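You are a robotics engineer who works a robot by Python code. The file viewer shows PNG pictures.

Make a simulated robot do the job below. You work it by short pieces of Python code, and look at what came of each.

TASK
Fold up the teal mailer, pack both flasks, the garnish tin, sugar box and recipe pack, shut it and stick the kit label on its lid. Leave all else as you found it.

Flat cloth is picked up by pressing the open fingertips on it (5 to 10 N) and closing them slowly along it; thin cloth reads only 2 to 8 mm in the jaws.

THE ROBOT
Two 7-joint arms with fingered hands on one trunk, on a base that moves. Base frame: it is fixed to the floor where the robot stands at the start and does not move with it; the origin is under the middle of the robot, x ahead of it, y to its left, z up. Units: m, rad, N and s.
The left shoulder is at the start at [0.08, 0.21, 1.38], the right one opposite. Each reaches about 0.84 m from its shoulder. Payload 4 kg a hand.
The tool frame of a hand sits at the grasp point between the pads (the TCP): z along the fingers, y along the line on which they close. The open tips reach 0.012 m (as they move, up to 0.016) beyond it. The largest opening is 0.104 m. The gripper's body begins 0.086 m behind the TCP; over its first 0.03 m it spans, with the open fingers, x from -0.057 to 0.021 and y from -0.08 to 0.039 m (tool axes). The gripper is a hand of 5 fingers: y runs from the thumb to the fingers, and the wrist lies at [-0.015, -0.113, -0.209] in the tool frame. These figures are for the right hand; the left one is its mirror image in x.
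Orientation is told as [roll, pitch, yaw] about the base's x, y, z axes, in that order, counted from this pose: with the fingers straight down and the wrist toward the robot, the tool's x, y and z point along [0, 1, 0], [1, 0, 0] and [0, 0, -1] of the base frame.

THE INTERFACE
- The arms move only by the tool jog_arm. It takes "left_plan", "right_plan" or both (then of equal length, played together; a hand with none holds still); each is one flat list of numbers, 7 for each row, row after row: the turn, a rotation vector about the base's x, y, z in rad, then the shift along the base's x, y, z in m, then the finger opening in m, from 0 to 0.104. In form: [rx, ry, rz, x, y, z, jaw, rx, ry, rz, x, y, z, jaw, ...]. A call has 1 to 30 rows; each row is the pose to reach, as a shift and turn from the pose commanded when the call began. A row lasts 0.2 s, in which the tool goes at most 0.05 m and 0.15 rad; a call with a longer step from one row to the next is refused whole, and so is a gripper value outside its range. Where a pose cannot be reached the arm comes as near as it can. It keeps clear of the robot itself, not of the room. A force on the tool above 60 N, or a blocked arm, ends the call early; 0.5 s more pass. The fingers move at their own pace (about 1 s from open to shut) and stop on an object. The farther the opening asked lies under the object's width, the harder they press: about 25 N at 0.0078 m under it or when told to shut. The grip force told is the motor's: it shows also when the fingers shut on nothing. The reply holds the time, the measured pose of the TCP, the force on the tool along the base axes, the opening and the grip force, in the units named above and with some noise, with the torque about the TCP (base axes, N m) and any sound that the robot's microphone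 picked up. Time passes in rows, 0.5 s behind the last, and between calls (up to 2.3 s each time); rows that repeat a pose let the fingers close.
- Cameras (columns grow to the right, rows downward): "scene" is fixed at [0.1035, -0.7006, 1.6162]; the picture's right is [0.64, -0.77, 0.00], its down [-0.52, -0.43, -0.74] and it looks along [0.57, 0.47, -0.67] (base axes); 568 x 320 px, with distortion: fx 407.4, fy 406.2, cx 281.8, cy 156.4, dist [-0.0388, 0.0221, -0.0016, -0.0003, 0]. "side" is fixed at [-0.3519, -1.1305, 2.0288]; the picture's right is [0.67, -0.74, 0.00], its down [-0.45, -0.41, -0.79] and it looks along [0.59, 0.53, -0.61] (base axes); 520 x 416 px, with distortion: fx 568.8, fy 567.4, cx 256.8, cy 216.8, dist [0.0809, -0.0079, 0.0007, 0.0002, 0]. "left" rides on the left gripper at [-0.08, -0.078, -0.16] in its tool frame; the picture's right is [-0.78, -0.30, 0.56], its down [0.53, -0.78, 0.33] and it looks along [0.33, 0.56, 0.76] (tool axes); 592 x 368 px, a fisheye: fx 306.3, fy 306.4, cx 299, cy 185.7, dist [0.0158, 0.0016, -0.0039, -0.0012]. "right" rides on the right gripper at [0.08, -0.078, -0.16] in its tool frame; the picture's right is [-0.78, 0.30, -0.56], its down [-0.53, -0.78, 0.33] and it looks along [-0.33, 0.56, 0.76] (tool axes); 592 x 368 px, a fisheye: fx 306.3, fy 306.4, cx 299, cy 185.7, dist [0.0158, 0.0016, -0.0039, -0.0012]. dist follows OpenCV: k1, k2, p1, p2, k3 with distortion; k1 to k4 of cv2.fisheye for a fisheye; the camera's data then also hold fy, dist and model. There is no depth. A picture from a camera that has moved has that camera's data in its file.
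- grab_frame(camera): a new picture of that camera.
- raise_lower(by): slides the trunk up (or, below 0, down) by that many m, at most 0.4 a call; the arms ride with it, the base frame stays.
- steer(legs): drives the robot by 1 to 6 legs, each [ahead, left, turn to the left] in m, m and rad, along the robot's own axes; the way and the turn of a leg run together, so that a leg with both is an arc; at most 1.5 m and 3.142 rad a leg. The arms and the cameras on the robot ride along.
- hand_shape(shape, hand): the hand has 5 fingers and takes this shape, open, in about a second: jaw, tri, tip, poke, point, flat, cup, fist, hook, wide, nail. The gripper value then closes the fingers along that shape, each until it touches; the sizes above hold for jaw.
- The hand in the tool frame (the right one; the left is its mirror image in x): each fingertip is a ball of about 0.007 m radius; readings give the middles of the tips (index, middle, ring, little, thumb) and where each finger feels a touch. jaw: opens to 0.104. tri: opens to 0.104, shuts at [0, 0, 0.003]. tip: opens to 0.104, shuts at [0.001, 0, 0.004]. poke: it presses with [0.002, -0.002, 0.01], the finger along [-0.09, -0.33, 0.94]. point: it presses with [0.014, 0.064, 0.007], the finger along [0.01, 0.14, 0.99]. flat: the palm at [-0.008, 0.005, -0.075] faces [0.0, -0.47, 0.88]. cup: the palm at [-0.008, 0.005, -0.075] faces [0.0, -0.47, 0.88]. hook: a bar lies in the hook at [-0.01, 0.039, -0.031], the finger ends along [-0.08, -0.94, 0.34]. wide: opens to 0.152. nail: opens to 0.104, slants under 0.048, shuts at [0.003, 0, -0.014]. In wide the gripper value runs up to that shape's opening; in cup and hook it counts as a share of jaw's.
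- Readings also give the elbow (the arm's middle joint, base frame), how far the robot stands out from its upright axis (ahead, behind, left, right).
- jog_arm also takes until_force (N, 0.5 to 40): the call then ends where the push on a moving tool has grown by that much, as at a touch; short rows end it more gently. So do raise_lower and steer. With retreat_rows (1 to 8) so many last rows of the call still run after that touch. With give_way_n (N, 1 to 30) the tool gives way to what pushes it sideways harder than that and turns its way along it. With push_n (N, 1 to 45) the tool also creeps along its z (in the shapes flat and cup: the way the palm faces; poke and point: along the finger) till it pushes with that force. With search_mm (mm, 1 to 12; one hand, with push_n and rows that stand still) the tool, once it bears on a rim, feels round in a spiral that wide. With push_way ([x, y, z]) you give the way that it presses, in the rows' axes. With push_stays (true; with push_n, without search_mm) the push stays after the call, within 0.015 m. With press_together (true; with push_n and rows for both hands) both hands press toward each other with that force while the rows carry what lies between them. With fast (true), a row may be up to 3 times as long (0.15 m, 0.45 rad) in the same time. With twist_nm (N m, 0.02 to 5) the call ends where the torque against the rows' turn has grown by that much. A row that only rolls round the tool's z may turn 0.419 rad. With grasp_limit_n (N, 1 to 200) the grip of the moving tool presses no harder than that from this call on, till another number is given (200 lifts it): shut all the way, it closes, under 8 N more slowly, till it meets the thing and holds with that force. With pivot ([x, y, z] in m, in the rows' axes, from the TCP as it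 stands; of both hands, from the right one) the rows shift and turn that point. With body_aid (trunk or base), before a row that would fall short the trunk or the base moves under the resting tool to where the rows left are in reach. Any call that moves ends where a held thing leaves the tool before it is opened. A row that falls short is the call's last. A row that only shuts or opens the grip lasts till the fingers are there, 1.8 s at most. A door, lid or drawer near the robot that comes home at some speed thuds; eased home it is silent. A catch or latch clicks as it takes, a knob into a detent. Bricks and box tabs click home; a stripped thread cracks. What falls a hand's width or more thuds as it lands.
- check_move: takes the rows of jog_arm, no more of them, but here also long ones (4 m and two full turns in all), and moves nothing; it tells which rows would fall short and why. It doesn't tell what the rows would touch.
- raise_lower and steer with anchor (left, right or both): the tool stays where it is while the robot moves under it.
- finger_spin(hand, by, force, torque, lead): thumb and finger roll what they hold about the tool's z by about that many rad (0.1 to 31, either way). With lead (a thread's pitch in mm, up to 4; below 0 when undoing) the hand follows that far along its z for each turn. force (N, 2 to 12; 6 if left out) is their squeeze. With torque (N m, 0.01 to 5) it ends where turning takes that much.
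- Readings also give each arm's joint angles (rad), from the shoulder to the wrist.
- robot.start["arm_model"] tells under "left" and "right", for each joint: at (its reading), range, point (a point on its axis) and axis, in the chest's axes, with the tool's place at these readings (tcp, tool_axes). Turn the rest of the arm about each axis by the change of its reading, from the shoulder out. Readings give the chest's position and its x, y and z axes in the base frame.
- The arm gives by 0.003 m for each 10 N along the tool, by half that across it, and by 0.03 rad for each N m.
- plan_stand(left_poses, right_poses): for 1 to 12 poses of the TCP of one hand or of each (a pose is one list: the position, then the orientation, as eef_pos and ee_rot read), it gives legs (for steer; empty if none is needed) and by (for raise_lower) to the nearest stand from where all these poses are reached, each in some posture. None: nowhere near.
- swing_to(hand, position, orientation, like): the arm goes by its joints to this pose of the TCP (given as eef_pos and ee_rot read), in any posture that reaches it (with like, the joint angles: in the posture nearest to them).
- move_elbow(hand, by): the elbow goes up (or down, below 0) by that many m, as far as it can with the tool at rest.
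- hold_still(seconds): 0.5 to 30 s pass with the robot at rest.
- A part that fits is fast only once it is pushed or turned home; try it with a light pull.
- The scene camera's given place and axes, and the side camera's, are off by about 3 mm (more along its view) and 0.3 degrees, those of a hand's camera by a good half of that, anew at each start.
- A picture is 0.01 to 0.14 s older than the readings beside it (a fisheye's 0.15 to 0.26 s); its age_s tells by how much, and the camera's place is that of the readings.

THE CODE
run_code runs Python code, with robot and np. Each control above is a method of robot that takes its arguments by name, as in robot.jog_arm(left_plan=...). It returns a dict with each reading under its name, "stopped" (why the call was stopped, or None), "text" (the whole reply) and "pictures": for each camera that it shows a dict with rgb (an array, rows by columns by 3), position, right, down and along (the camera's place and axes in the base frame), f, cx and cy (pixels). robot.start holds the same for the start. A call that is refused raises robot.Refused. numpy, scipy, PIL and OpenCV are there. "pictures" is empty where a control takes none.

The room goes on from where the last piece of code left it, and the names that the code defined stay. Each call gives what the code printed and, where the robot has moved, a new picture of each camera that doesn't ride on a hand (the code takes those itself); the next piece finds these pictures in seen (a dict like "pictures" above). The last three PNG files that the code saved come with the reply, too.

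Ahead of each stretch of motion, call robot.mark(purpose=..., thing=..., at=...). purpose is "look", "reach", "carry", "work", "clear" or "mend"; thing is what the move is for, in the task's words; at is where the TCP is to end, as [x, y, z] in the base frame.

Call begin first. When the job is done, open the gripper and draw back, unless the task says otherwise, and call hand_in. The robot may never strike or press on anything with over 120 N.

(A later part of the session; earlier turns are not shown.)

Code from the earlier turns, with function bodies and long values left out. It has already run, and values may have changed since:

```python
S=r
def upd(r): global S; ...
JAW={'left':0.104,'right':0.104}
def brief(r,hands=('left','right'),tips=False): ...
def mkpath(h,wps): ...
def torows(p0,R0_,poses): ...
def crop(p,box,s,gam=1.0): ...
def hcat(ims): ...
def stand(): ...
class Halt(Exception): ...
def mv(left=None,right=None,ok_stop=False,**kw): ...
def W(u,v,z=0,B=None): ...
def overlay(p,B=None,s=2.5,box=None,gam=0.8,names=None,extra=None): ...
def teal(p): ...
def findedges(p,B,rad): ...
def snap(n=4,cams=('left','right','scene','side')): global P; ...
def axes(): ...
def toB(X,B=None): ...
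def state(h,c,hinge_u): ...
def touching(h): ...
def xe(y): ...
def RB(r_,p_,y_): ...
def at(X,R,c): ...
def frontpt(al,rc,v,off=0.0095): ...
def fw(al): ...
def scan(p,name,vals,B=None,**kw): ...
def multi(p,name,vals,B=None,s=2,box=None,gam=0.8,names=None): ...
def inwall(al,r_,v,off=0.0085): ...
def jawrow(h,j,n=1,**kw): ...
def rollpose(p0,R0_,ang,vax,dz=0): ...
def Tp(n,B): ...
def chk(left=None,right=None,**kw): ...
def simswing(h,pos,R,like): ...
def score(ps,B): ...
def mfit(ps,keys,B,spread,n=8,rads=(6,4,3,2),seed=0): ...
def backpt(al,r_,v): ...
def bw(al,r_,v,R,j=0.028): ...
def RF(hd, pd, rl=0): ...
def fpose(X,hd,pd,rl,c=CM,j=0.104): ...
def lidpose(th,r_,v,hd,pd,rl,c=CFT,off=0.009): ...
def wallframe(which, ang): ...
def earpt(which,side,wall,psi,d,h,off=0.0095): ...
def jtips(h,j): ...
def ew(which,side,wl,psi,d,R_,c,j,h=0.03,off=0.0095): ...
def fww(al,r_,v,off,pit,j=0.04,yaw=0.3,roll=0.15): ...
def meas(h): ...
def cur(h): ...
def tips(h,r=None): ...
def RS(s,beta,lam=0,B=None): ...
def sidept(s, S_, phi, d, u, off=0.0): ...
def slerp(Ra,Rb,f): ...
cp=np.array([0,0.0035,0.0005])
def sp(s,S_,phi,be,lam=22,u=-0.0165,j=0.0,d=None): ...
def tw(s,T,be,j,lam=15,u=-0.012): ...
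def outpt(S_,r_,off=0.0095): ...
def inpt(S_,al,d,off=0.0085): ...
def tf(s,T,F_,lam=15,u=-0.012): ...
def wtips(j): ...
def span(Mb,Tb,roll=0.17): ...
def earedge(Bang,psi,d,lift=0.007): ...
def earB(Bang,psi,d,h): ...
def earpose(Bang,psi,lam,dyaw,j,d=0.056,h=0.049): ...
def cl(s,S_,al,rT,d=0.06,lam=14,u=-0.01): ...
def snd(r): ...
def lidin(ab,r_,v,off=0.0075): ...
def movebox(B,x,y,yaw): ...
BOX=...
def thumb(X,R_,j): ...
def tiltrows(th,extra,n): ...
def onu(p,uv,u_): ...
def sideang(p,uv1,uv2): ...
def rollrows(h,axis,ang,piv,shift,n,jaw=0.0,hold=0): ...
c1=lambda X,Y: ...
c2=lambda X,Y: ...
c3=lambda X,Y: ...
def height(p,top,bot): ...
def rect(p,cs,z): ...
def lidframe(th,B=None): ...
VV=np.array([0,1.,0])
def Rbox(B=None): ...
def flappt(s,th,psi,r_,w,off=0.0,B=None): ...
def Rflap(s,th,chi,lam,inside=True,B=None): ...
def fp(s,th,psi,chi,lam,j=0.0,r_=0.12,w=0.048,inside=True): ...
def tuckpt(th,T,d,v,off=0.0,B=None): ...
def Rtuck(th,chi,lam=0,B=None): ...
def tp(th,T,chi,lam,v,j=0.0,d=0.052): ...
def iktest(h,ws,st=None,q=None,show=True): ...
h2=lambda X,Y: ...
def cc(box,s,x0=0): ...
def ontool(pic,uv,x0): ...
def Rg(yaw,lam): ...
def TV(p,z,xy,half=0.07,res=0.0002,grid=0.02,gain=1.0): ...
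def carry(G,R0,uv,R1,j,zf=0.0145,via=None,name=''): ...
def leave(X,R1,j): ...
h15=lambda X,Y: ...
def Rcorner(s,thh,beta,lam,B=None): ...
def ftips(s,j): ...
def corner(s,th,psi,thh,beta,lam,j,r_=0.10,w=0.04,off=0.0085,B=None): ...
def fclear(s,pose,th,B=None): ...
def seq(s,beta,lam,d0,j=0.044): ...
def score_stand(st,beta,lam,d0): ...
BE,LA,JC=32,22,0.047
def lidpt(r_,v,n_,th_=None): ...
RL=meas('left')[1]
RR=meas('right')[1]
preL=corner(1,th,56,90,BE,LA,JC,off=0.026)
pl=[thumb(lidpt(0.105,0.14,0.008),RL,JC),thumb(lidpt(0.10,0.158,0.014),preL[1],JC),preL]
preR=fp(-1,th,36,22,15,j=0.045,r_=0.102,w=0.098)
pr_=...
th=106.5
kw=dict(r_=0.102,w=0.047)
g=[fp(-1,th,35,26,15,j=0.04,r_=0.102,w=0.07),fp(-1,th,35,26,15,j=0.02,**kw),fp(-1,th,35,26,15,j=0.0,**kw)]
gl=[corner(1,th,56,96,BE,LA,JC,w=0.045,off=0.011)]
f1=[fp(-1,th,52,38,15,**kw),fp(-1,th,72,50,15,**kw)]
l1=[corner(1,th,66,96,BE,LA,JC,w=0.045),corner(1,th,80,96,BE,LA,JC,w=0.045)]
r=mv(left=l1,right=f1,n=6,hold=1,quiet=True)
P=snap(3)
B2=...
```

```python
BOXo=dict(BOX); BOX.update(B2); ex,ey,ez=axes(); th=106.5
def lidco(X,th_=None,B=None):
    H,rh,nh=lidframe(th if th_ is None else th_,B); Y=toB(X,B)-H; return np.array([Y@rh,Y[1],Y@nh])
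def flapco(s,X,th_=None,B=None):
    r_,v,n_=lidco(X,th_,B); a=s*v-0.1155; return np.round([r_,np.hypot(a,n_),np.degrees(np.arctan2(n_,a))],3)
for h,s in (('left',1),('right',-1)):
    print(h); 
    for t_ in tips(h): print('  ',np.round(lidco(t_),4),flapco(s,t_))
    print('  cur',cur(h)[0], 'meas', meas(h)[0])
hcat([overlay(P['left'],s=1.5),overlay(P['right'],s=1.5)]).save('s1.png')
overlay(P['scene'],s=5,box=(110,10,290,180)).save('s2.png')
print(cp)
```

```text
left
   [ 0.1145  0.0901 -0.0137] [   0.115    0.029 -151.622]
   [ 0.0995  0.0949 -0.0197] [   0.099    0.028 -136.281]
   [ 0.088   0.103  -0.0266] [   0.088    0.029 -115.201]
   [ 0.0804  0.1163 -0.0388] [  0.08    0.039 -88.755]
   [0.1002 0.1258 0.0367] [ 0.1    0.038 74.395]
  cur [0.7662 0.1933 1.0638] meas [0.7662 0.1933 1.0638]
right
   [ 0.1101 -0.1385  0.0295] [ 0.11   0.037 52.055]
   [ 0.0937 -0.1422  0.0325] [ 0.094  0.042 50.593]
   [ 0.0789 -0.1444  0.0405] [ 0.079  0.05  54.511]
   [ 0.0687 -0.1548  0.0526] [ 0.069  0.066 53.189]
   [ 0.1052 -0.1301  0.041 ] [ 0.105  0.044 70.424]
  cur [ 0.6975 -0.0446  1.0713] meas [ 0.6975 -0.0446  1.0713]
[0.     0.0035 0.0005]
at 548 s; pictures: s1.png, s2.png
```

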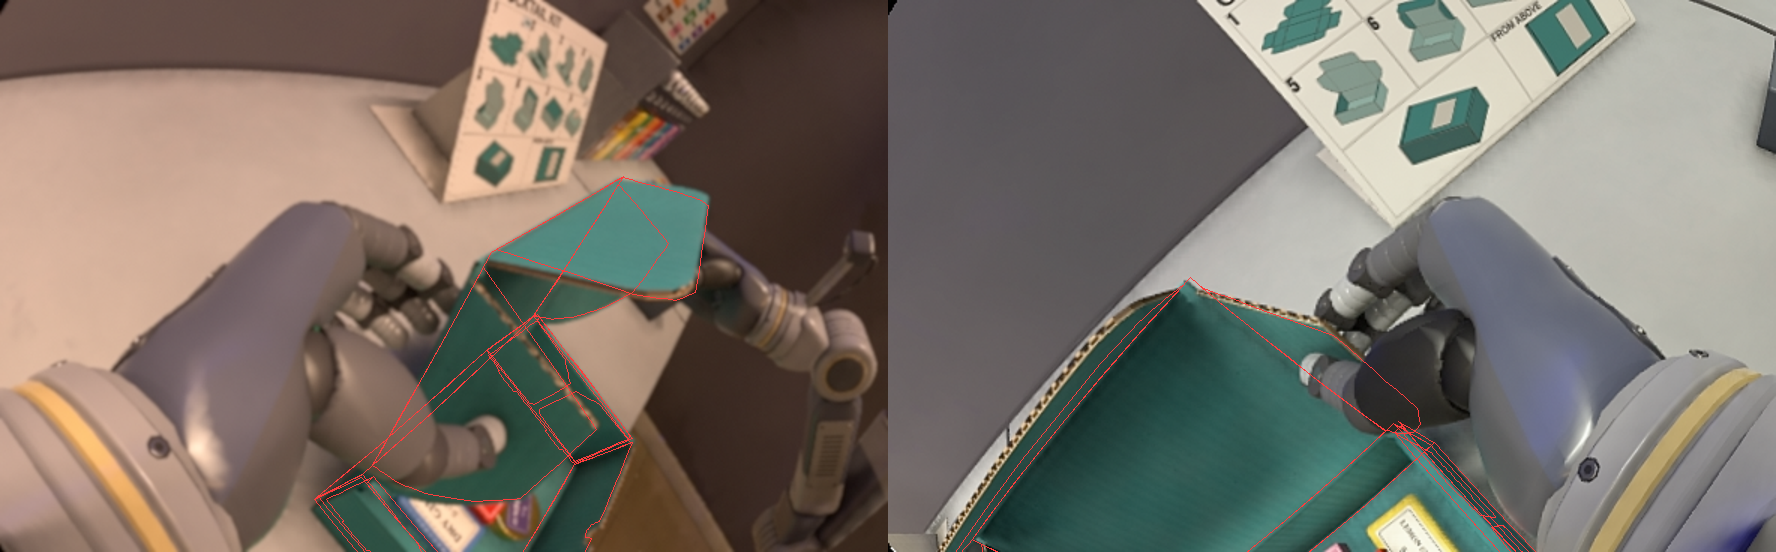

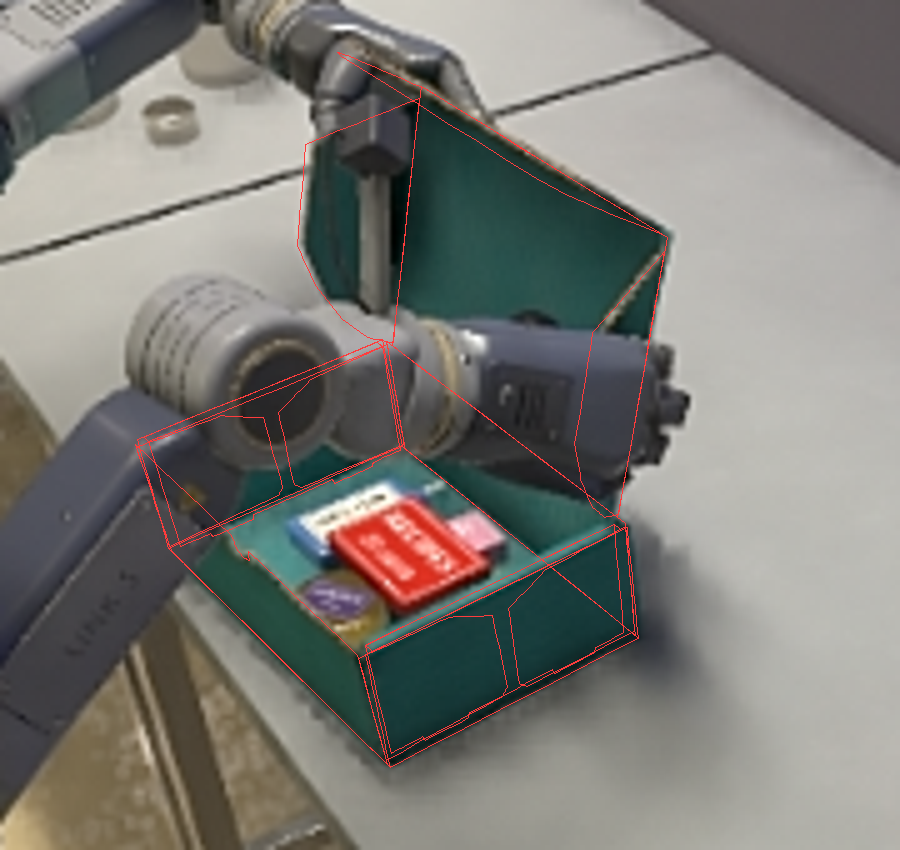

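```python
def fing(s,th_,psi,chi,lam,j,r_=0.11,w=0.04,off=0.0085):
    R_=Rflap(s,th_,chi,lam,True); return (at(flappt(s,th_,psi,r_,w,off),R_,ftips(s,j)[0]),R_,j)
Rp=[fing(-1,th,72,50,15,0.02,w=0.038),fing(-1,th,82,49,15,0.04,w=0.039),fing(-1,th,96,48,15,0.045)]
Lp=[corner(1,th,p_,96,BE,LA,JC,w=0.038) for p_ in (90,93,97)]
Rq=[fing(-1,th,p_,c_,15,0.045) for p_,c_ in ((108,47),(120,46))]
Lq=[corner(1,th,p_,96,BE,LA,JC,w=0.038) for p_ in (101,105)]
for p_ in Rp+Rq: print(p_[0])
for p_ in Lp+Lq: print(p_[0],fclear(1,p_,th))
chk(left=Lp+Lq,right=Rp+Rq)
iktest('right',Rp+Rq,stand(),np.array(S['right_joint angles']))
```

```text
[ 0.69   -0.034   1.0739]
[ 0.6821 -0.0193  1.0769]
[ 0.6789 -0.0076  1.0784]
[0.68   0.0005 1.0785]
[0.6826 0.0081 1.0781]
[0.7645 0.1923 1.064 ] [(np.float64(0.114), np.float64(0.088), np.float64(0.0028)), (np.float64(0.1), np.float64(0.094), np.float64(0.0092)), (np.float64(0.087), np.float64(0.102), np.float64(0.0177)), (np.float64(0.08), np.float64(0.117), np.float64(0.0273))]
[0.7638 0.1904 1.0641] [(np.float64(0.114), np.float64(0.086), np.float64(0.0024)), (np.float64(0.1), np.float64(0.092), np.float64(0.0088)), (np.float64(0.087), np.float64(0.1), np.float64(0.0173)), (np.float64(0.08), np.float64(0.115), np.float64(0.0269))]
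[0.7631 0.1878 1.0643] [(np.float64(0.114), np.float64(0.084), np.float64(0.002)), (np.float64(0.1), np.float64(0.09), np.float64(0.0084)), (np.float64(0.087), np.float64(0.097), np.float64(0.0169)), (np.float64(0.08), np.float64(0.112), np.float64(0.0266))]
[0.7625 0.1852 1.0643] [(np.float64(0.114), np.float64(0.081), np.float64(0.0019)), (np.float64(0.1), np.float64(0.087), np.float64(0.0083)), (np.float64(0.087), np.float64(0.094), np.float64(0.0167)), (np.float64(0.08), np.float64(0.11), np.float64(0.0264))]
[0.762  0.1825 1.0643] [(np.float64(0.114), np.float64(0.078), np.float64(0.0019)), (np.float64(0.1), np.float64(0.084), np.float64(0.0083)), (np.float64(0.087), np.float64(0.092), np.float64(0.0168)), (np.float64(0.08), np.float64(0.107), np.float64(0.0264))]
2 rows: every row is in reach
[ 0.69  -0.034  1.074] [ 0.52 -0.3  -0.65  2.34 -0.34 -1.03  1.56] 0.0 0.0 [ 0.23 -0.04  1.01]
[ 0.682 -0.019  1.077] [ 0.49 -0.33 -0.69  2.36 -0.4  -1.03  1.59] 0.0 0.0 [ 0.22 -0.04  1.01]
[ 0.679 -0.008  1.078] [ 0.48 -0.33 -0.73  2.36 -0.43 -1.04  1.61] 0.0 0.0 [ 0.22 -0.04  1.01]
[0.68  0.001 1.078] [ 0.47 -0.32 -0.74  2.36 -0.43 -1.04  1.62] 0.0 0.0 [ 0.22 -0.05  1.01]
[0.683 0.008 1.078] [ 0.47 -0.3  -0.76  2.34 -0.43 -1.05  1.63] 0.0 0.0 [ 0.22 -0.05  1.01]
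at 548 s; pictures: scene, side
```

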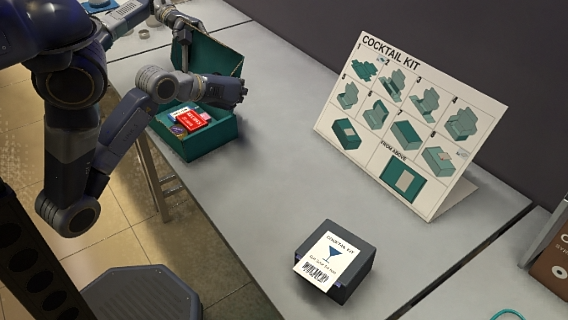

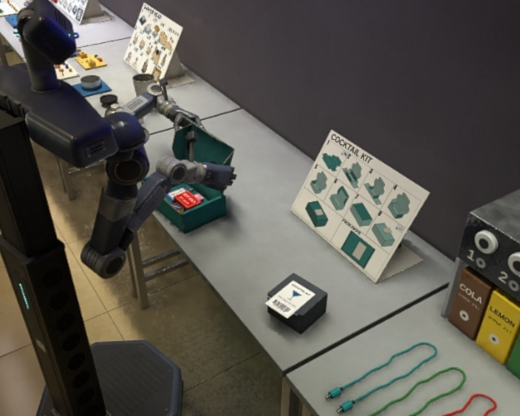

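```python
print(S['right_elbow'])
Rp=[fing(-1,th,72,49,15,0.02,w=0.038),fing(-1,th,82,47,15,0.04,w=0.039),fing(-1,th,98,44,15,0.045)]
robot.mark(purpose='work',thing='right side flap of the mailer lid',at=Rq[-1][0].tolist())
r=mv(left=Lp,right=Rp,n=8,hold=2)
print(r['right_elbow'])
snap()
hcat([overlay(P['left'],s=1.5),overlay(P['right'],s=1.5)]).save('s1.png')
overlay(P['scene'],s=5,box=(110,10,290,180)).save('s2.png')
```

```text
[0.2311, -0.0439, 1.0087]
t 550.8 stopped: None
  left [0.7631 0.189  1.063 ] rot [-1.241  0.092 -0.721] F [0.1 1.7 0.2] T [ 0.    0.02 -0.07] op 0.0474 g 0.1 q [ 0.19  0.81 -0.08  0.89  1.33 -1.8  -0.07]
  right [ 0.6774 -0.0066  1.078 ] rot [ 1.103  0.205 -0.958] F [-0.8 -3.5 -0.9] T [-0.02 -0.01 -0.06] op 0.0466 g 0.0 q [ 0.47 -0.35 -0.64  2.38 -0.28 -1.01  1.5 ]
  > left_mean force: [-0.03, 2.11, -0.13]
  > left_touch: [-, -, -, -, [-0.0021, -0.0271, 0.0076]]
  > right_mean force: [0.02, -3.4, 0.01]
  > right_touch: [[0.0071, 0.0272, 0.0067], [-0.008, 0.0269, 0.0124], -, -, -]
  > left joints allow a turn about the tool's z of: [0.873, -1.745]
  > right joints allow a turn about the tool's z of: [1.222, -3.84]
  > stops so far: 3
[0.2104, -0.0454, 1.0181]
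at 551 s; pictures: scene, side, s1.png, s2.png
```

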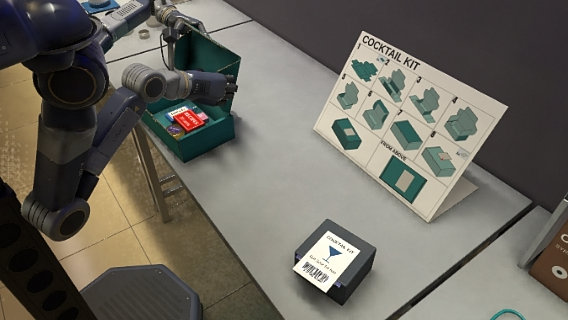

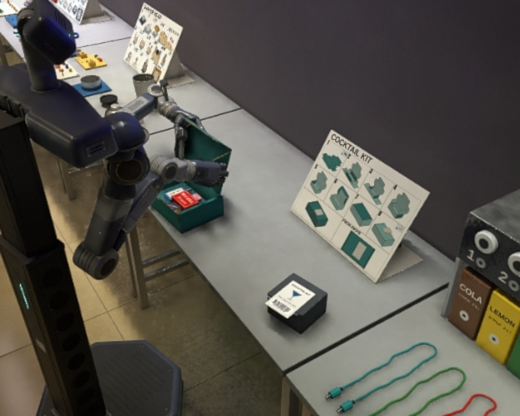

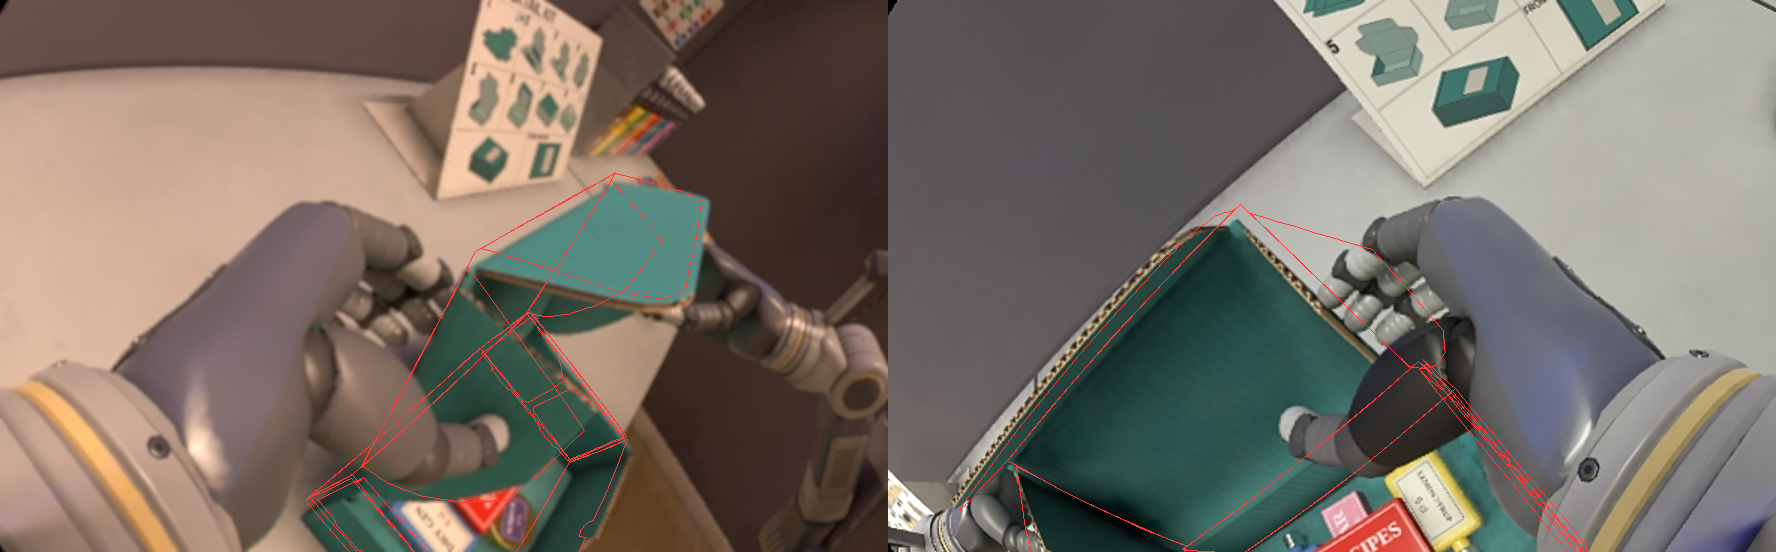

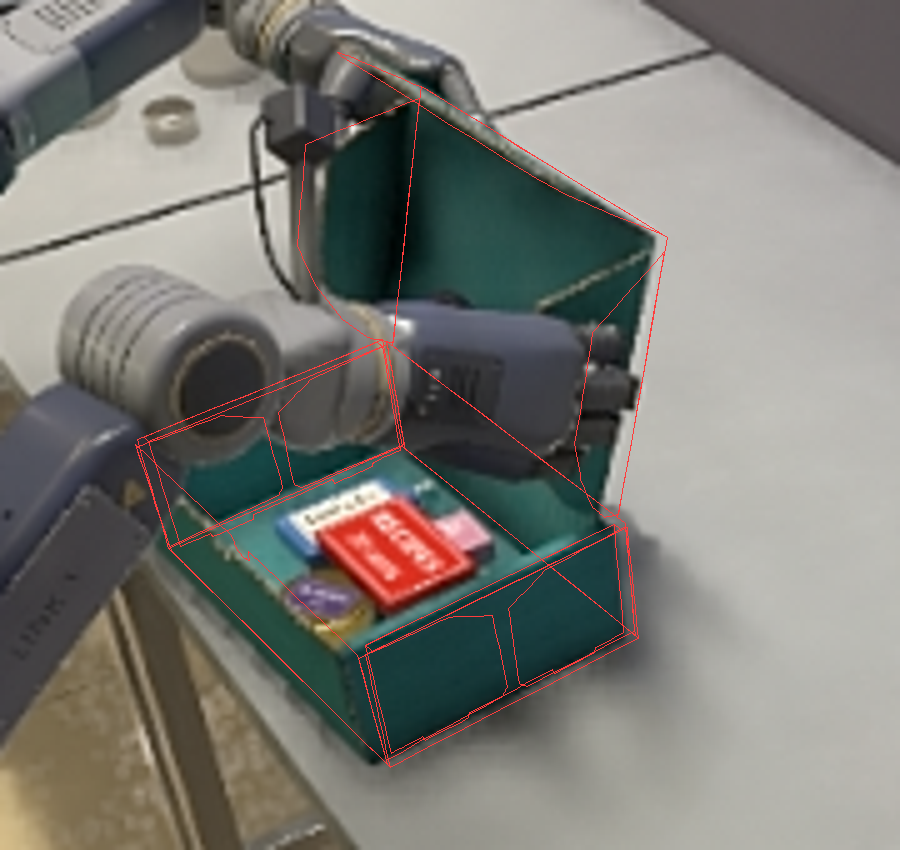

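```python
B0=dict(BOX,x=0.640,y=0.103,WR=98,WL=92)
ps=[P['left'],P['right'],P['scene']]
B2=mfit(ps,['x','y','yaw','Lid','WL','WR'],B0,{'x':0.003,'y':0.003,'yaw':0.015,'Lid':1.5,'WL':4,'WR':4},n=10)
hcat([overlay(P['left'],B2,s=1.5),overlay(P['right'],B2,s=1.5)]).save('s1.png')
overlay(P['scene'],B2,s=5,box=(110,10,290,180)).save('s2.png')
th2=180-B2['B']-B2['Lid']; print(th2)
for h,s in (('left',1),('right',-1)):
    print(h); 
    for t_ in tips(h): print('  ',np.round(lidco(t_,th2,B2),4),flapco(s,t_,th2,B2))
c=W(-0.0805,0.1255,0,B2); print(c, c[0]-xe(c[1]))
```

```text
538 {'x': 0.6418, 'y': 0.1088, 'yaw': -0.1766, 'Lid': -16.1838, 'WL': 115.2084, 'WR': 85.1168}
106.98160543410633
left
   [ 0.1144  0.0795 -0.0152] [   0.114    0.039 -157.079]
   [ 0.0994  0.0844 -0.0212] [   0.099    0.038 -145.669]
   [ 0.088   0.0926 -0.0282] [   0.088    0.036 -129.167]
   [ 0.0805  0.106  -0.0403] [   0.081    0.041 -103.233]
   [0.0994 0.1144 0.0359] [ 0.099  0.036 91.699]
right
   [ 0.1106 -0.1255  0.032 ] [ 0.111  0.034 72.573]
   [ 0.0942 -0.1262  0.0378] [ 0.094  0.039 74.211]
   [ 0.0795 -0.134   0.0432] [ 0.08   0.047 66.866]
   [ 0.0681 -0.1456  0.0515] [ 0.068  0.06  59.728]
   [ 0.1048 -0.0836  0.0805] [  0.105   0.087 111.627]
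[0.5846 0.2465 0.883 ] 0.010518664047424076
at 551 s; pictures: s1.png, s2.png
```

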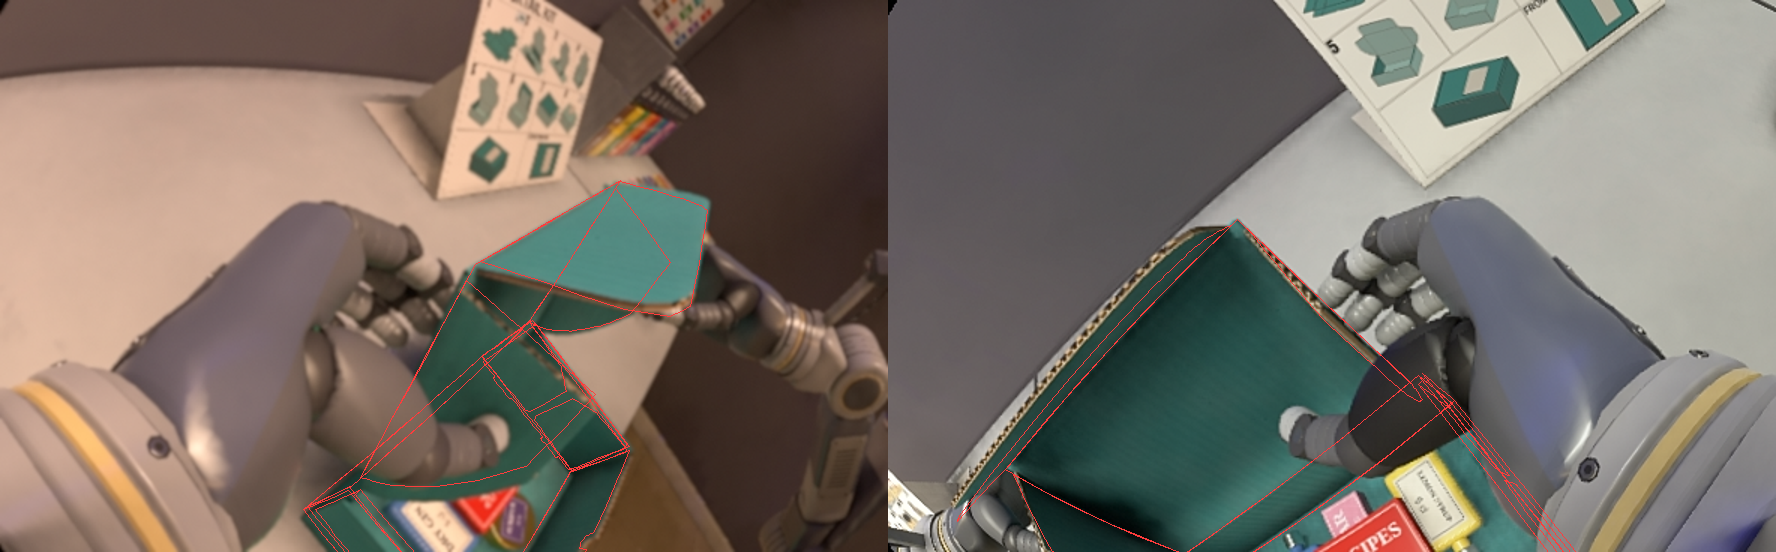

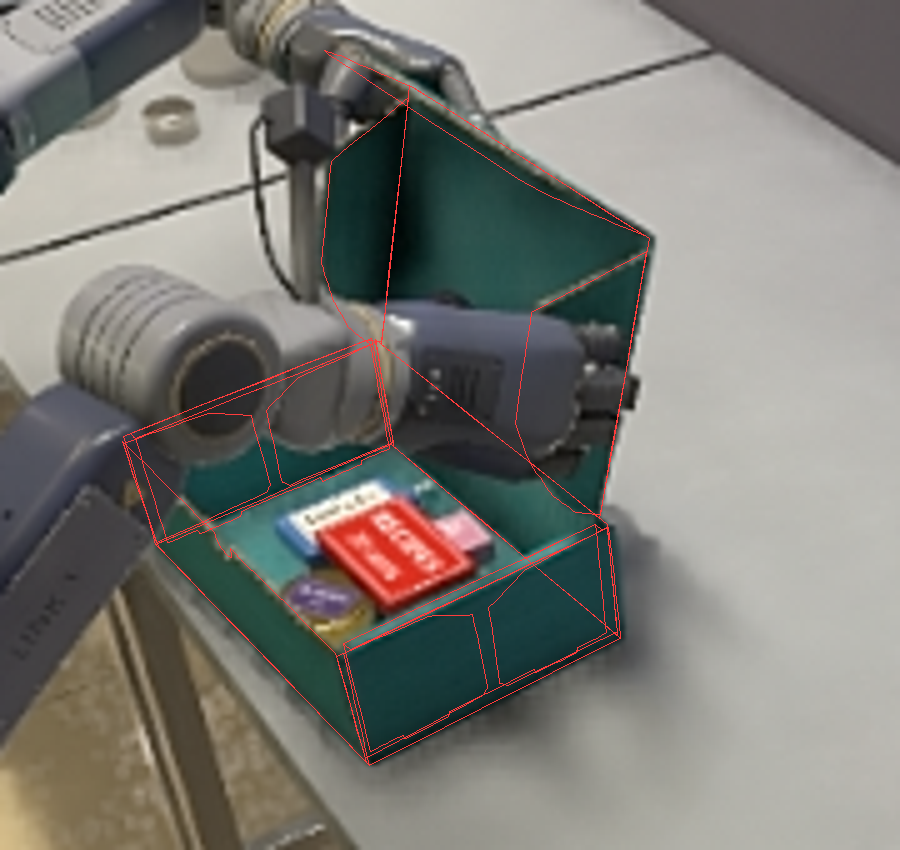

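```python
BOX.update(B2); BOX['WL']=105; ex,ey,ez=axes(); th=107
Lq=[corner(1,th,102,96,BE,LA,JC,w=0.028),corner(1,th,100,96,BE,LA,JC,w=0.021),corner(1,th,100,96,BE,LA,JC,w=0.02),corner(1,th,100,96,BE,LA,JC,w=0.02)]
Rq=[fing(-1,th,p_,c_,15,0.045,w=w_) for p_,c_,w_ in ((92,44,0.034),(102,44,0.035),(113,44,0.036),(124,44,0.037))]
print(cur('left')[0],cur('right')[0])
for a_,b_ in zip(Lq,Rq): print(a_[0],b_[0])
# keep the two paths in step: one waypoint pair per 2 rows
def steps(left=None,right=None,k=2,hold=0,**kw):
    poses={}; ref={}
    for h,wp in (('left',left),('right',right)):
        if wp is None: continue
        p0=mkpath(h,wp)[0]; ref[h]=p0; out=[]; prev=p0
        ks=k if hasattr(k,'__len__') else [k]*len(wp)
        for q_,kk in zip(wp,ks):
            for i in range(1,kk+1):
                f=i/kk; out.append((prev[0]+(q_[0]-prev[0])*f,slerp(prev[1],q_[1],f),prev[2]+(q_[2]-prev[2])*f))
            prev=q_
        poses[h]=out+[out[-1]]*hold
    pl={h+'_plan':torows(ref[h][0],ref[h][1],poses[h]) for h in poses}
    c=robot.check_move(**pl)
    if 'every row is in reach' not in c['text']: raise Halt(c['text'])
    if kw.pop('dry',False): print('ok',len(next(iter(poses.values()))),'rows'); return
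    r=robot.jog_arm(**pl,**kw); upd(r)
    for h in poses: JAW[h]=poses[h][-1][2]
    brief(r,tuple(poses)); return r
steps(Lq,Rq,k=2,hold=2,dry=True)
```

```text
[0.7631 0.189  1.063 ] [ 0.6774 -0.0066  1.078 ]
[0.7694 0.1914 1.0615] [ 0.6779 -0.0055  1.0772]
[0.7763 0.1924 1.0595] [0.6774 0.001  1.0777]
[0.7773 0.1924 1.0592] [0.6783 0.0082 1.0778]
[0.7773 0.1924 1.0592] [0.6805 0.0153 1.0775]
ok 10 rows
at 551 s; pictures: scene, side
```

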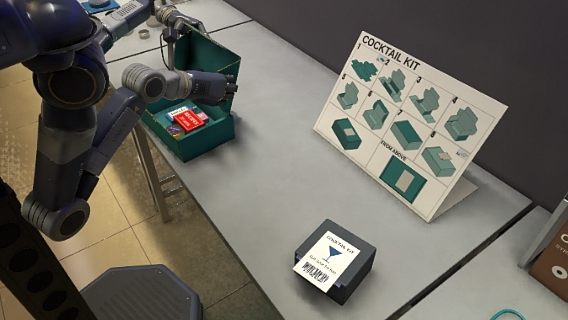

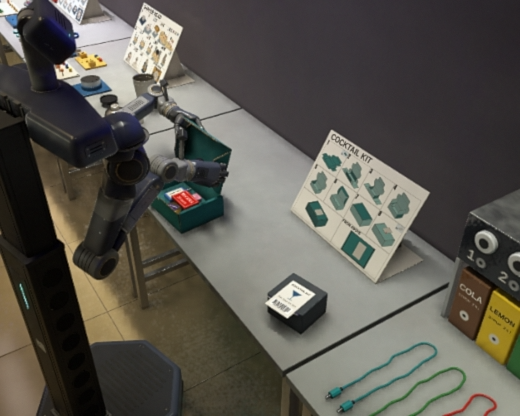

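```python
robot.mark(purpose='work',thing='right side flap of the mailer lid',at=Rq[-1][0].tolist())
r=steps(Lq,Rq,k=2,hold=2)
snap()
ps=[P['left'],P['right'],P['scene']]
B0=dict(BOX,WR=115,WL=102)
B2=mfit(ps,['x','y','yaw','Lid','WL','WR'],B0,{'x':0.003,'y':0.004,'yaw':0.015,'Lid':2,'WL':4,'WR':5},n=10)
hcat([overlay(P['left'],B2,s=1.5),overlay(P['right'],B2,s=1.5)]).save('s1.png')
overlay(P['scene'],B2,s=5,box=(110,10,290,180)).save('s2.png')
th2=180-B2['B']-B2['Lid']; print(th2)
for h,s in (('left',1),('right',-1)):
    print(h); 
    for t_ in tips(h): print('  ',np.round(lidco(t_,th2,B2),4),flapco(s,t_,th2,B2))
```

```text
t 553.3 stopped: None
  left [0.7762 0.1918 1.0626] rot [-1.244  0.091 -0.74 ] F [-0.1  2.3  1.5] T [ 0.    0.02 -0.06] op 0.0468 g 0.1 q [ 0.18  0.88 -0.08  0.76  1.33 -1.8  -0.13]
  right [0.6791 0.0132 1.078 ] rot [ 1.104  0.211 -0.967] F [-0.4 -3.1  1. ] T [-0.02 -0.02 -0.08] op 0.0459 g 0.0 q [ 0.46 -0.32 -0.76  2.36 -0.42 -1.04  1.62]
  > left_mean force: [0.13, 2.14, 1.84]
  > left_touch: [-, -, -, -, [-0.0011, -0.026, 0.0072]]
  > right_mean force: [-0.73, -3.29, 0.37]
  > right_touch: [[0.0098, 0.0307, 0.012], -, -, -, -]
  > left joints allow a turn about the tool's z of: [0.524, -1.745]
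  > right joints allow a turn about the tool's z of: [1.222, -3.491]
  > stops so far: 3
588 {'x': 0.6393, 'y': 0.1196, 'yaw': -0.2331, 'Lid': -22.4226, 'WL': 109.6098, 'WR': 112.9808}
113.22039940701207
left
   [ 0.1197  0.0821 -0.0138] [   0.12     0.036 -157.585]
   [ 0.1054  0.087  -0.0212] [   0.105    0.036 -143.341]
   [ 0.0946  0.0952 -0.0291] [   0.095    0.035 -124.908]
   [ 0.0883  0.109  -0.0415] [  0.088   0.042 -98.913]
   [0.1    0.1143 0.0354] [ 0.1    0.035 91.92 ]
right
   [ 0.11   -0.1092  0.0391] [ 0.11   0.04  99.158]
   [ 0.0928 -0.1137  0.0392] [ 0.093  0.039 92.567]
   [ 0.0778 -0.1203  0.0432] [ 0.078  0.044 83.601]
   [ 0.0657 -0.1324  0.0498] [ 0.066  0.053 71.202]
   [ 0.0983 -0.0715  0.0852] [  0.098   0.096 117.304]
at 553 s; pictures: scene, side, s1.png, s2.png
```

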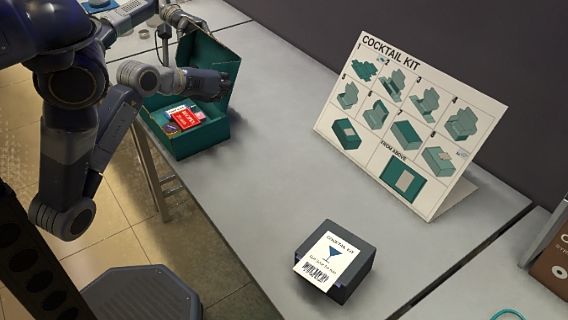

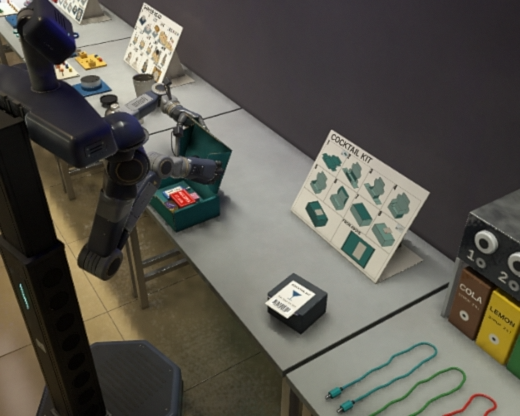

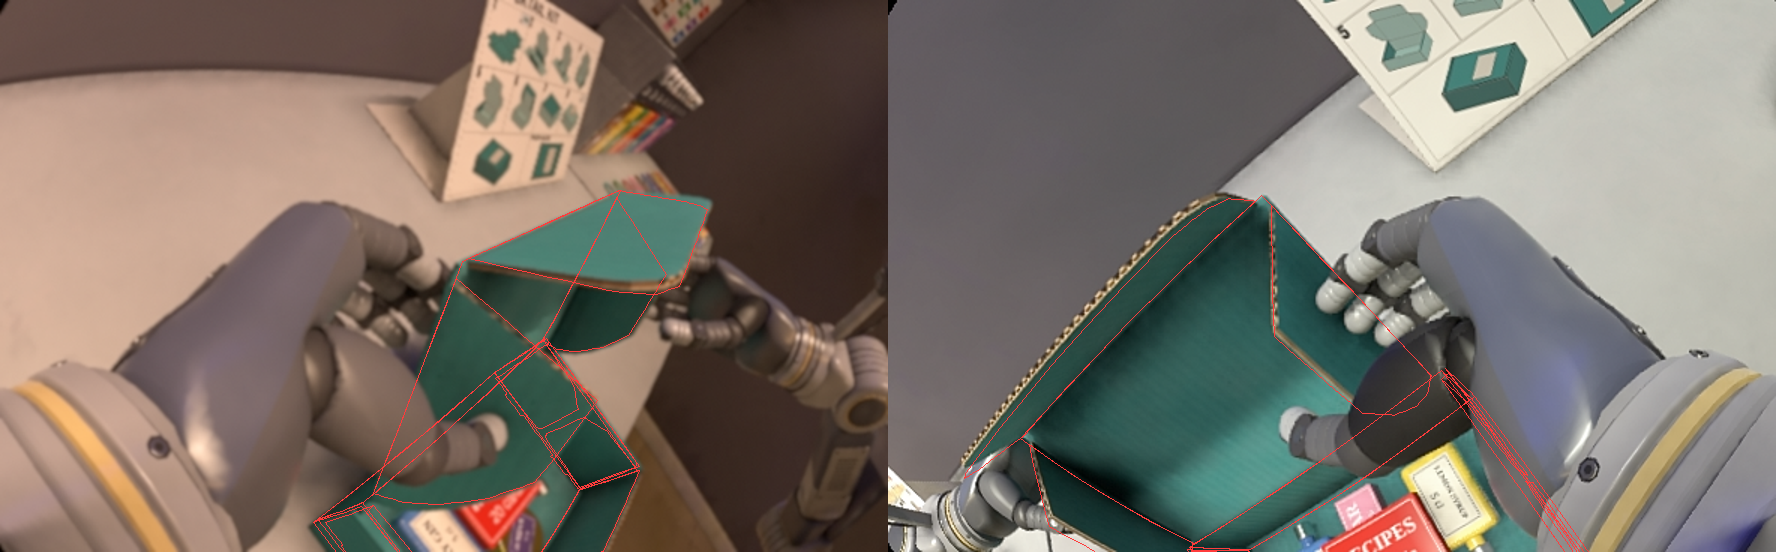

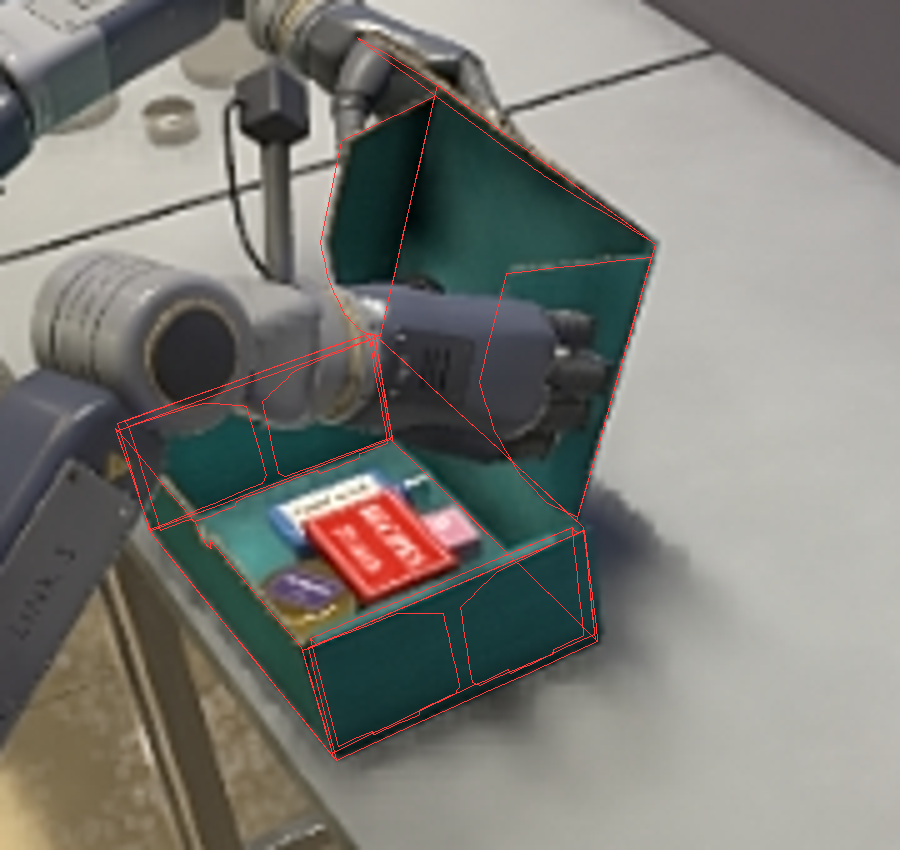

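```python
BOX.update(B2); ex,ey,ez=axes(); th=113
def pol(s,th_,rho,phi,r_=0.10): return flappt(s,th_,phi,r_,rho,0.0)
def tpol(s,th_,rho,phi,thh,chi,lam,j,r_=0.10): return thumb(pol(s,th_,rho,phi,r_),Rcorner(s,thh,-chi,lam),j)
Rw=[tpol(-1,th,0.090,103,107,36,15,0.047),tpol(-1,th,0.086,88,105,26,16,0.047),tpol(-1,th,0.089,62,103,6,18,0.047),tpol(-1,th,0.083,40,101,-14,20,0.047),tpol(-1,th,0.056,33,100,-27,22,0.047),corner(-1,th,54,100,BE,LA,JC,w=0.04)]
for p_ in Rw: print(p_[0],[list(flapco(-1,p_[0]+p_[1]@c_)) for c_ in ftips(-1,p_[2])[[0,1,3]]])
Lw=[corner(1,th,p_,100,BE,LA,JC,w=0.036) for p_ in (92,82,78,76,76,76)]
print(cur('left')[0]); 
for p_ in Lw: print(p_[0],np.array(fclear(1,p_,th))[:,2])
print(np.array(fclear(-1,Rw[-1],th)))
iktest('right',Rw,stand(),np.array(S['right_joint angles']))
cl=[(113,98,100),(100,98,90),(85,98,78),(70,98,66),(52,98,51),(35,98,35)]
print('closing')
iktest('right',Rw+[corner(-1,a_,b_,c_,BE,LA,JC) for a_,b_,c_ in cl],stand(),np.array(S['right_joint angles']))
iktest('left',[corner(1,a_,b_,c_,BE,LA,JC) for a_,b_,c_ in cl],stand(),np.array(S['left_joint angles']))
```

```text
[ 0.6737 -0.0079  1.0793] [[np.float64(0.111), np.float64(0.04), np.float64(69.015)], [np.float64(0.094), np.float64(0.042), np.float64(64.558)], [np.float64(0.067), np.float64(0.062), np.float64(52.796)]]
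[ 0.6742 -0.0273  1.0786] [[np.float64(0.113), np.float64(0.041), np.float64(47.521)], [np.float64(0.097), np.float64(0.044), np.float64(43.094)], [np.float64(0.07), np.float64(0.066), np.float64(34.548)]]
[ 0.6782 -0.0576  1.0759] [[np.float64(0.116), np.float64(0.049), np.float64(22.146)], [np.float64(0.1), np.float64(0.054), np.float64(17.685)], [np.float64(0.076), np.float64(0.078), np.float64(10.892)]]
[ 0.6987 -0.0736  1.0671] [[np.float64(0.118), np.float64(0.046), np.float64(-4.61)], [np.float64(0.102), np.float64(0.052), np.float64(-9.276)], [np.float64(0.081), np.float64(0.08), np.float64(-14.204)]]
[ 0.7229 -0.0551  1.0592] [[np.float64(0.117), np.float64(0.026), np.float64(-52.39)], [np.float64(0.103), np.float64(0.035), np.float64(-51.019)], [np.float64(0.083), np.float64(0.064), np.float64(-43.862)]]
[ 0.729  -0.0369  1.0581] [[np.float64(0.117), np.float64(0.022), np.float64(-103.765)], [np.float64(0.102), np.float64(0.028), np.float64(-88.706)], [np.float64(0.083), np.float64(0.053), np.float64(-63.508)]]
[0.7762 0.1918 1.0626]
[0.7765 0.1984 1.0616] [0.0039 0.0109 0.0199 0.0299]
[0.7795 0.2041 1.0609] [0.0057 0.0127 0.0217 0.0317]
[0.781  0.2062 1.0605] [0.0067 0.0137 0.0228 0.0327]
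[0.7818 0.2072 1.0603] [0.0073 0.0143 0.0233 0.0333]
[0.7818 0.2072 1.0603] [0.0073 0.0143 0.0233 0.0333]
[0.7818 0.2072 1.0603] [0.0073 0.0143 0.0233 0.0333]
[[0.117  0.11   0.0128]
 [0.102  0.116  0.0198]
 [0.089  0.124  0.0288]
 [0.083  0.139  0.0388]]
[ 0.674 -0.008  1.079] [ 0.48 -0.34 -0.53  2.39 -0.04 -1.02  1.35] 0.0 0.0 [ 0.21 -0.04  1.02]
[ 0.674 -0.027  1.079] [ 0.56 -0.27 -0.29  2.33  0.5  -1.11  0.95] 0.0001 0.0 [ 0.23 -0.04  1.01]
[ 0.678 -0.058  1.076] [ 0.72  0.01 -0.13  2.06  1.04 -1.47  0.59] 0.0 0.0 [ 0.31 -0.08  0.99]
[ 0.699 -0.074  1.067] [ 0.72  0.31 -0.13  1.66  1.28 -1.68  0.35] 0.0 0.0 [ 0.37 -0.13  1.  ]
[ 0.723 -0.055  1.059] [ 0.63  0.48 -0.18  1.39  1.35 -1.72  0.21] 0.0 0.0 [ 0.42 -0.16  1.02]
[ 0.729 -0.037  1.058] [ 0.58  0.53 -0.2   1.31  1.38 -1.73  0.17] 0.0 0.0 [ 0.43 -0.16  1.02]
closing
[ 0.674 -0.008  1.079] [ 0.48 -0.34 -0.53  2.39 -0.04 -1.02  1.35] 0.0 0.0 [ 0.21 -0.04  1.02]
[ 0.674 -0.027  1.079] [ 0.56 -0.27 -0.29  2.33  0.5  -1.11  0.95] 0.0001 0.0 [ 0.23 -0.04  1.01]
[ 0.678 -0.058  1.076] [ 0.72  0.01 -0.13  2.06  1.04 -1.47  0.59] 0.0 0.0 [ 0.31 -0.08  0.99]
[ 0.699 -0.074  1.067] [ 0.72  0.31 -0.13  1.66  1.28 -1.68  0.35] 0.0 0.0 [ 0.37 -0.13  1.  ]
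[ 0.723 -0.055  1.059] [ 0.63  0.48 -0.18  1.39  1.35 -1.72  0.21] 0.0 0.0 [ 0.42 -0.16  1.02]
[ 0.729 -0.037  1.058] [ 0.58  0.53 -0.2   1.31  1.38 -1.73  0.17] 0.0 0.0 [ 0.43 -0.16  1.02]
[ 0.723 -0.007  1.063] [ 0.54  0.48 -0.22  1.4   1.37 -1.68  0.22] 0.0 0.0 [ 0.42 -0.15  1.02]
[ 0.7   -0.002  1.066] [ 0.57  0.38 -0.21  1.55  1.36 -1.66  0.11] 0.0 0.0 [ 0.4  -0.14  1.01]
[0.673 0.005 1.062] [ 0.59  0.25 -0.2   1.71  1.36 -1.64 -0.08] 0.0 0.0 [ 0.36 -0.12  1.  ]
[0.649 0.01  1.052] [ 0.62  0.11 -0.18  1.82  1.36 -1.61 -0.31] 0.0 0.0 [ 0.33 -0.09  0.99]
[0.624 0.016 1.031] [ 0.64 -0.06 -0.15  1.88  1.4  -1.59 -0.67] 0.0 0.0 [ 0.29 -0.06  0.99]
[0.607 0.02  1.007] [ 0.67 -0.21 -0.12  1.87  1.47 -1.58 -1.09] 0.0 0.0 [ 0.26 -0.04  1.  ]
[0.771 0.195 1.063] [ 0.18  0.94 -0.1   0.65  1.32 -1.85 -0.13] 0.0 0.0 [0.55 0.38 1.1 ]
[0.748 0.201 1.066] [ 0.21  0.81 -0.08  0.9   1.35 -1.85 -0.18] 0.0 0.0 [0.52 0.38 1.07]
[0.721 0.207 1.062] [ 0.24  0.67 -0.06  1.11  1.38 -1.85 -0.31] 0.0 0.0 [0.49 0.38 1.05]
[0.697 0.213 1.052] [ 0.27  0.54 -0.03  1.26  1.41 -1.84 -0.48] 0.0 0.0 [0.45 0.37 1.03]
[0.672 0.219 1.031] [ 0.29  0.4  -0.    1.37  1.46 -1.84 -0.76] 0.0 0.0 [0.42 0.37 1.01]
[0.655 0.223 1.007] [ 0.32  0.29  0.03  1.39  1.51 -1.84 -1.1 ] 0.0 0.0 [0.38 0.36 1.  ]
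at 553 s; pictures: none, as the robot has not moved
```

```python
robot.mark(purpose='reach',thing='right corner of the mailer lid',at=Rw[-1][0].tolist())
Rw[-1]=corner(-1,th,48,100,BE,LA,JC,w=0.04)
r=steps(Lw,Rw,k=[3,3,3,3,2,2],hold=2)
snap()
ps=[P['left'],P['right'],P['scene']]
B0=dict(BOX,WR=56,WL=76)
B2=mfit(ps,['x','y','yaw','Lid','WL','WR'],B0,{'x':0.003,'y':0.004,'yaw':0.015,'Lid':2,'WL':4,'WR':5},n=10)
hcat([overlay(P['left'],B2,s=1.5),overlay(P['right'],B2,s=1.5)]).save('s1.png')
overlay(P['scene'],B2,s=5,box=(110,10,290,180)).save('s2.png')
def rep(B2):
    th2=180-B2['B']-B2['Lid']; print('theta',th2)
    for h,s in (('left',1),('right',-1)):
        print(h); 
        for t_ in tips(h): print('  ',np.round(lidco(t_,th2,B2),4),flapco(s,t_,th2,B2))
rep(B2)
```

```text
t 557.1 stopped: None
  left [0.7827 0.2069 1.059 ] rot [-1.282  0.145 -0.799] F [-0.8  0.5 -0.9] T [-0.01  0.02  0.  ] op 0.0475 g 0.2 q [ 0.2   0.98 -0.1   0.56  1.32 -1.86 -0.18]
  right [ 0.7335 -0.0378  1.056 ] rot [1.277 0.152 0.335] F [-0.1  0.1  0.6] T [-0.01 -0.03  0.  ] op 0.0465 g 0.1 q [ 0.52  0.53 -0.11  1.31  1.34 -1.76  0.16]
  > left_mean force: [-0.36, 1.15, -0.02]
  > left_touch: [-, -, -, -, [-0.0034, -0.0321, 0.0094]]
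  > right_mean force: [0.24, -0.02, -0.38]
  > left joints allow a turn about the tool's z of: [0.349, -1.571]
  > right joints allow a turn about the tool's z of: [2.094, -1.222]
  > stops so far: 3
743 {'x': 0.6434, 'y': 0.1227, 'yaw': -0.2348, 'Lid': -21.7086, 'WL': 80.1227, 'WR': 58.5239}
theta 112.50633305368663
left
   [ 0.1142  0.0933 -0.0157] [   0.114    0.027 -144.729]
   [ 0.0994  0.0981 -0.0223] [   0.099    0.028 -128.082]
   [ 0.0882  0.1061 -0.0297] [   0.088    0.031 -107.638]
   [ 0.0811  0.1193 -0.0423] [  0.081   0.042 -84.848]
   [0.0988 0.1283 0.0331] [ 0.099  0.035 68.927]
right
   [ 0.1152 -0.114  -0.0243] [  0.115   0.024 -93.578]
   [ 0.0997 -0.1197 -0.031 ] [  0.1     0.031 -82.261]
   [ 0.088  -0.1273 -0.0394] [  0.088   0.041 -73.359]
   [ 0.0817 -0.1411 -0.0515] [  0.082   0.058 -63.537]
   [ 0.0989 -0.1494  0.0241] [ 0.099  0.042 35.418]
at 557 s; pictures: scene, side, s1.png, s2.png
```

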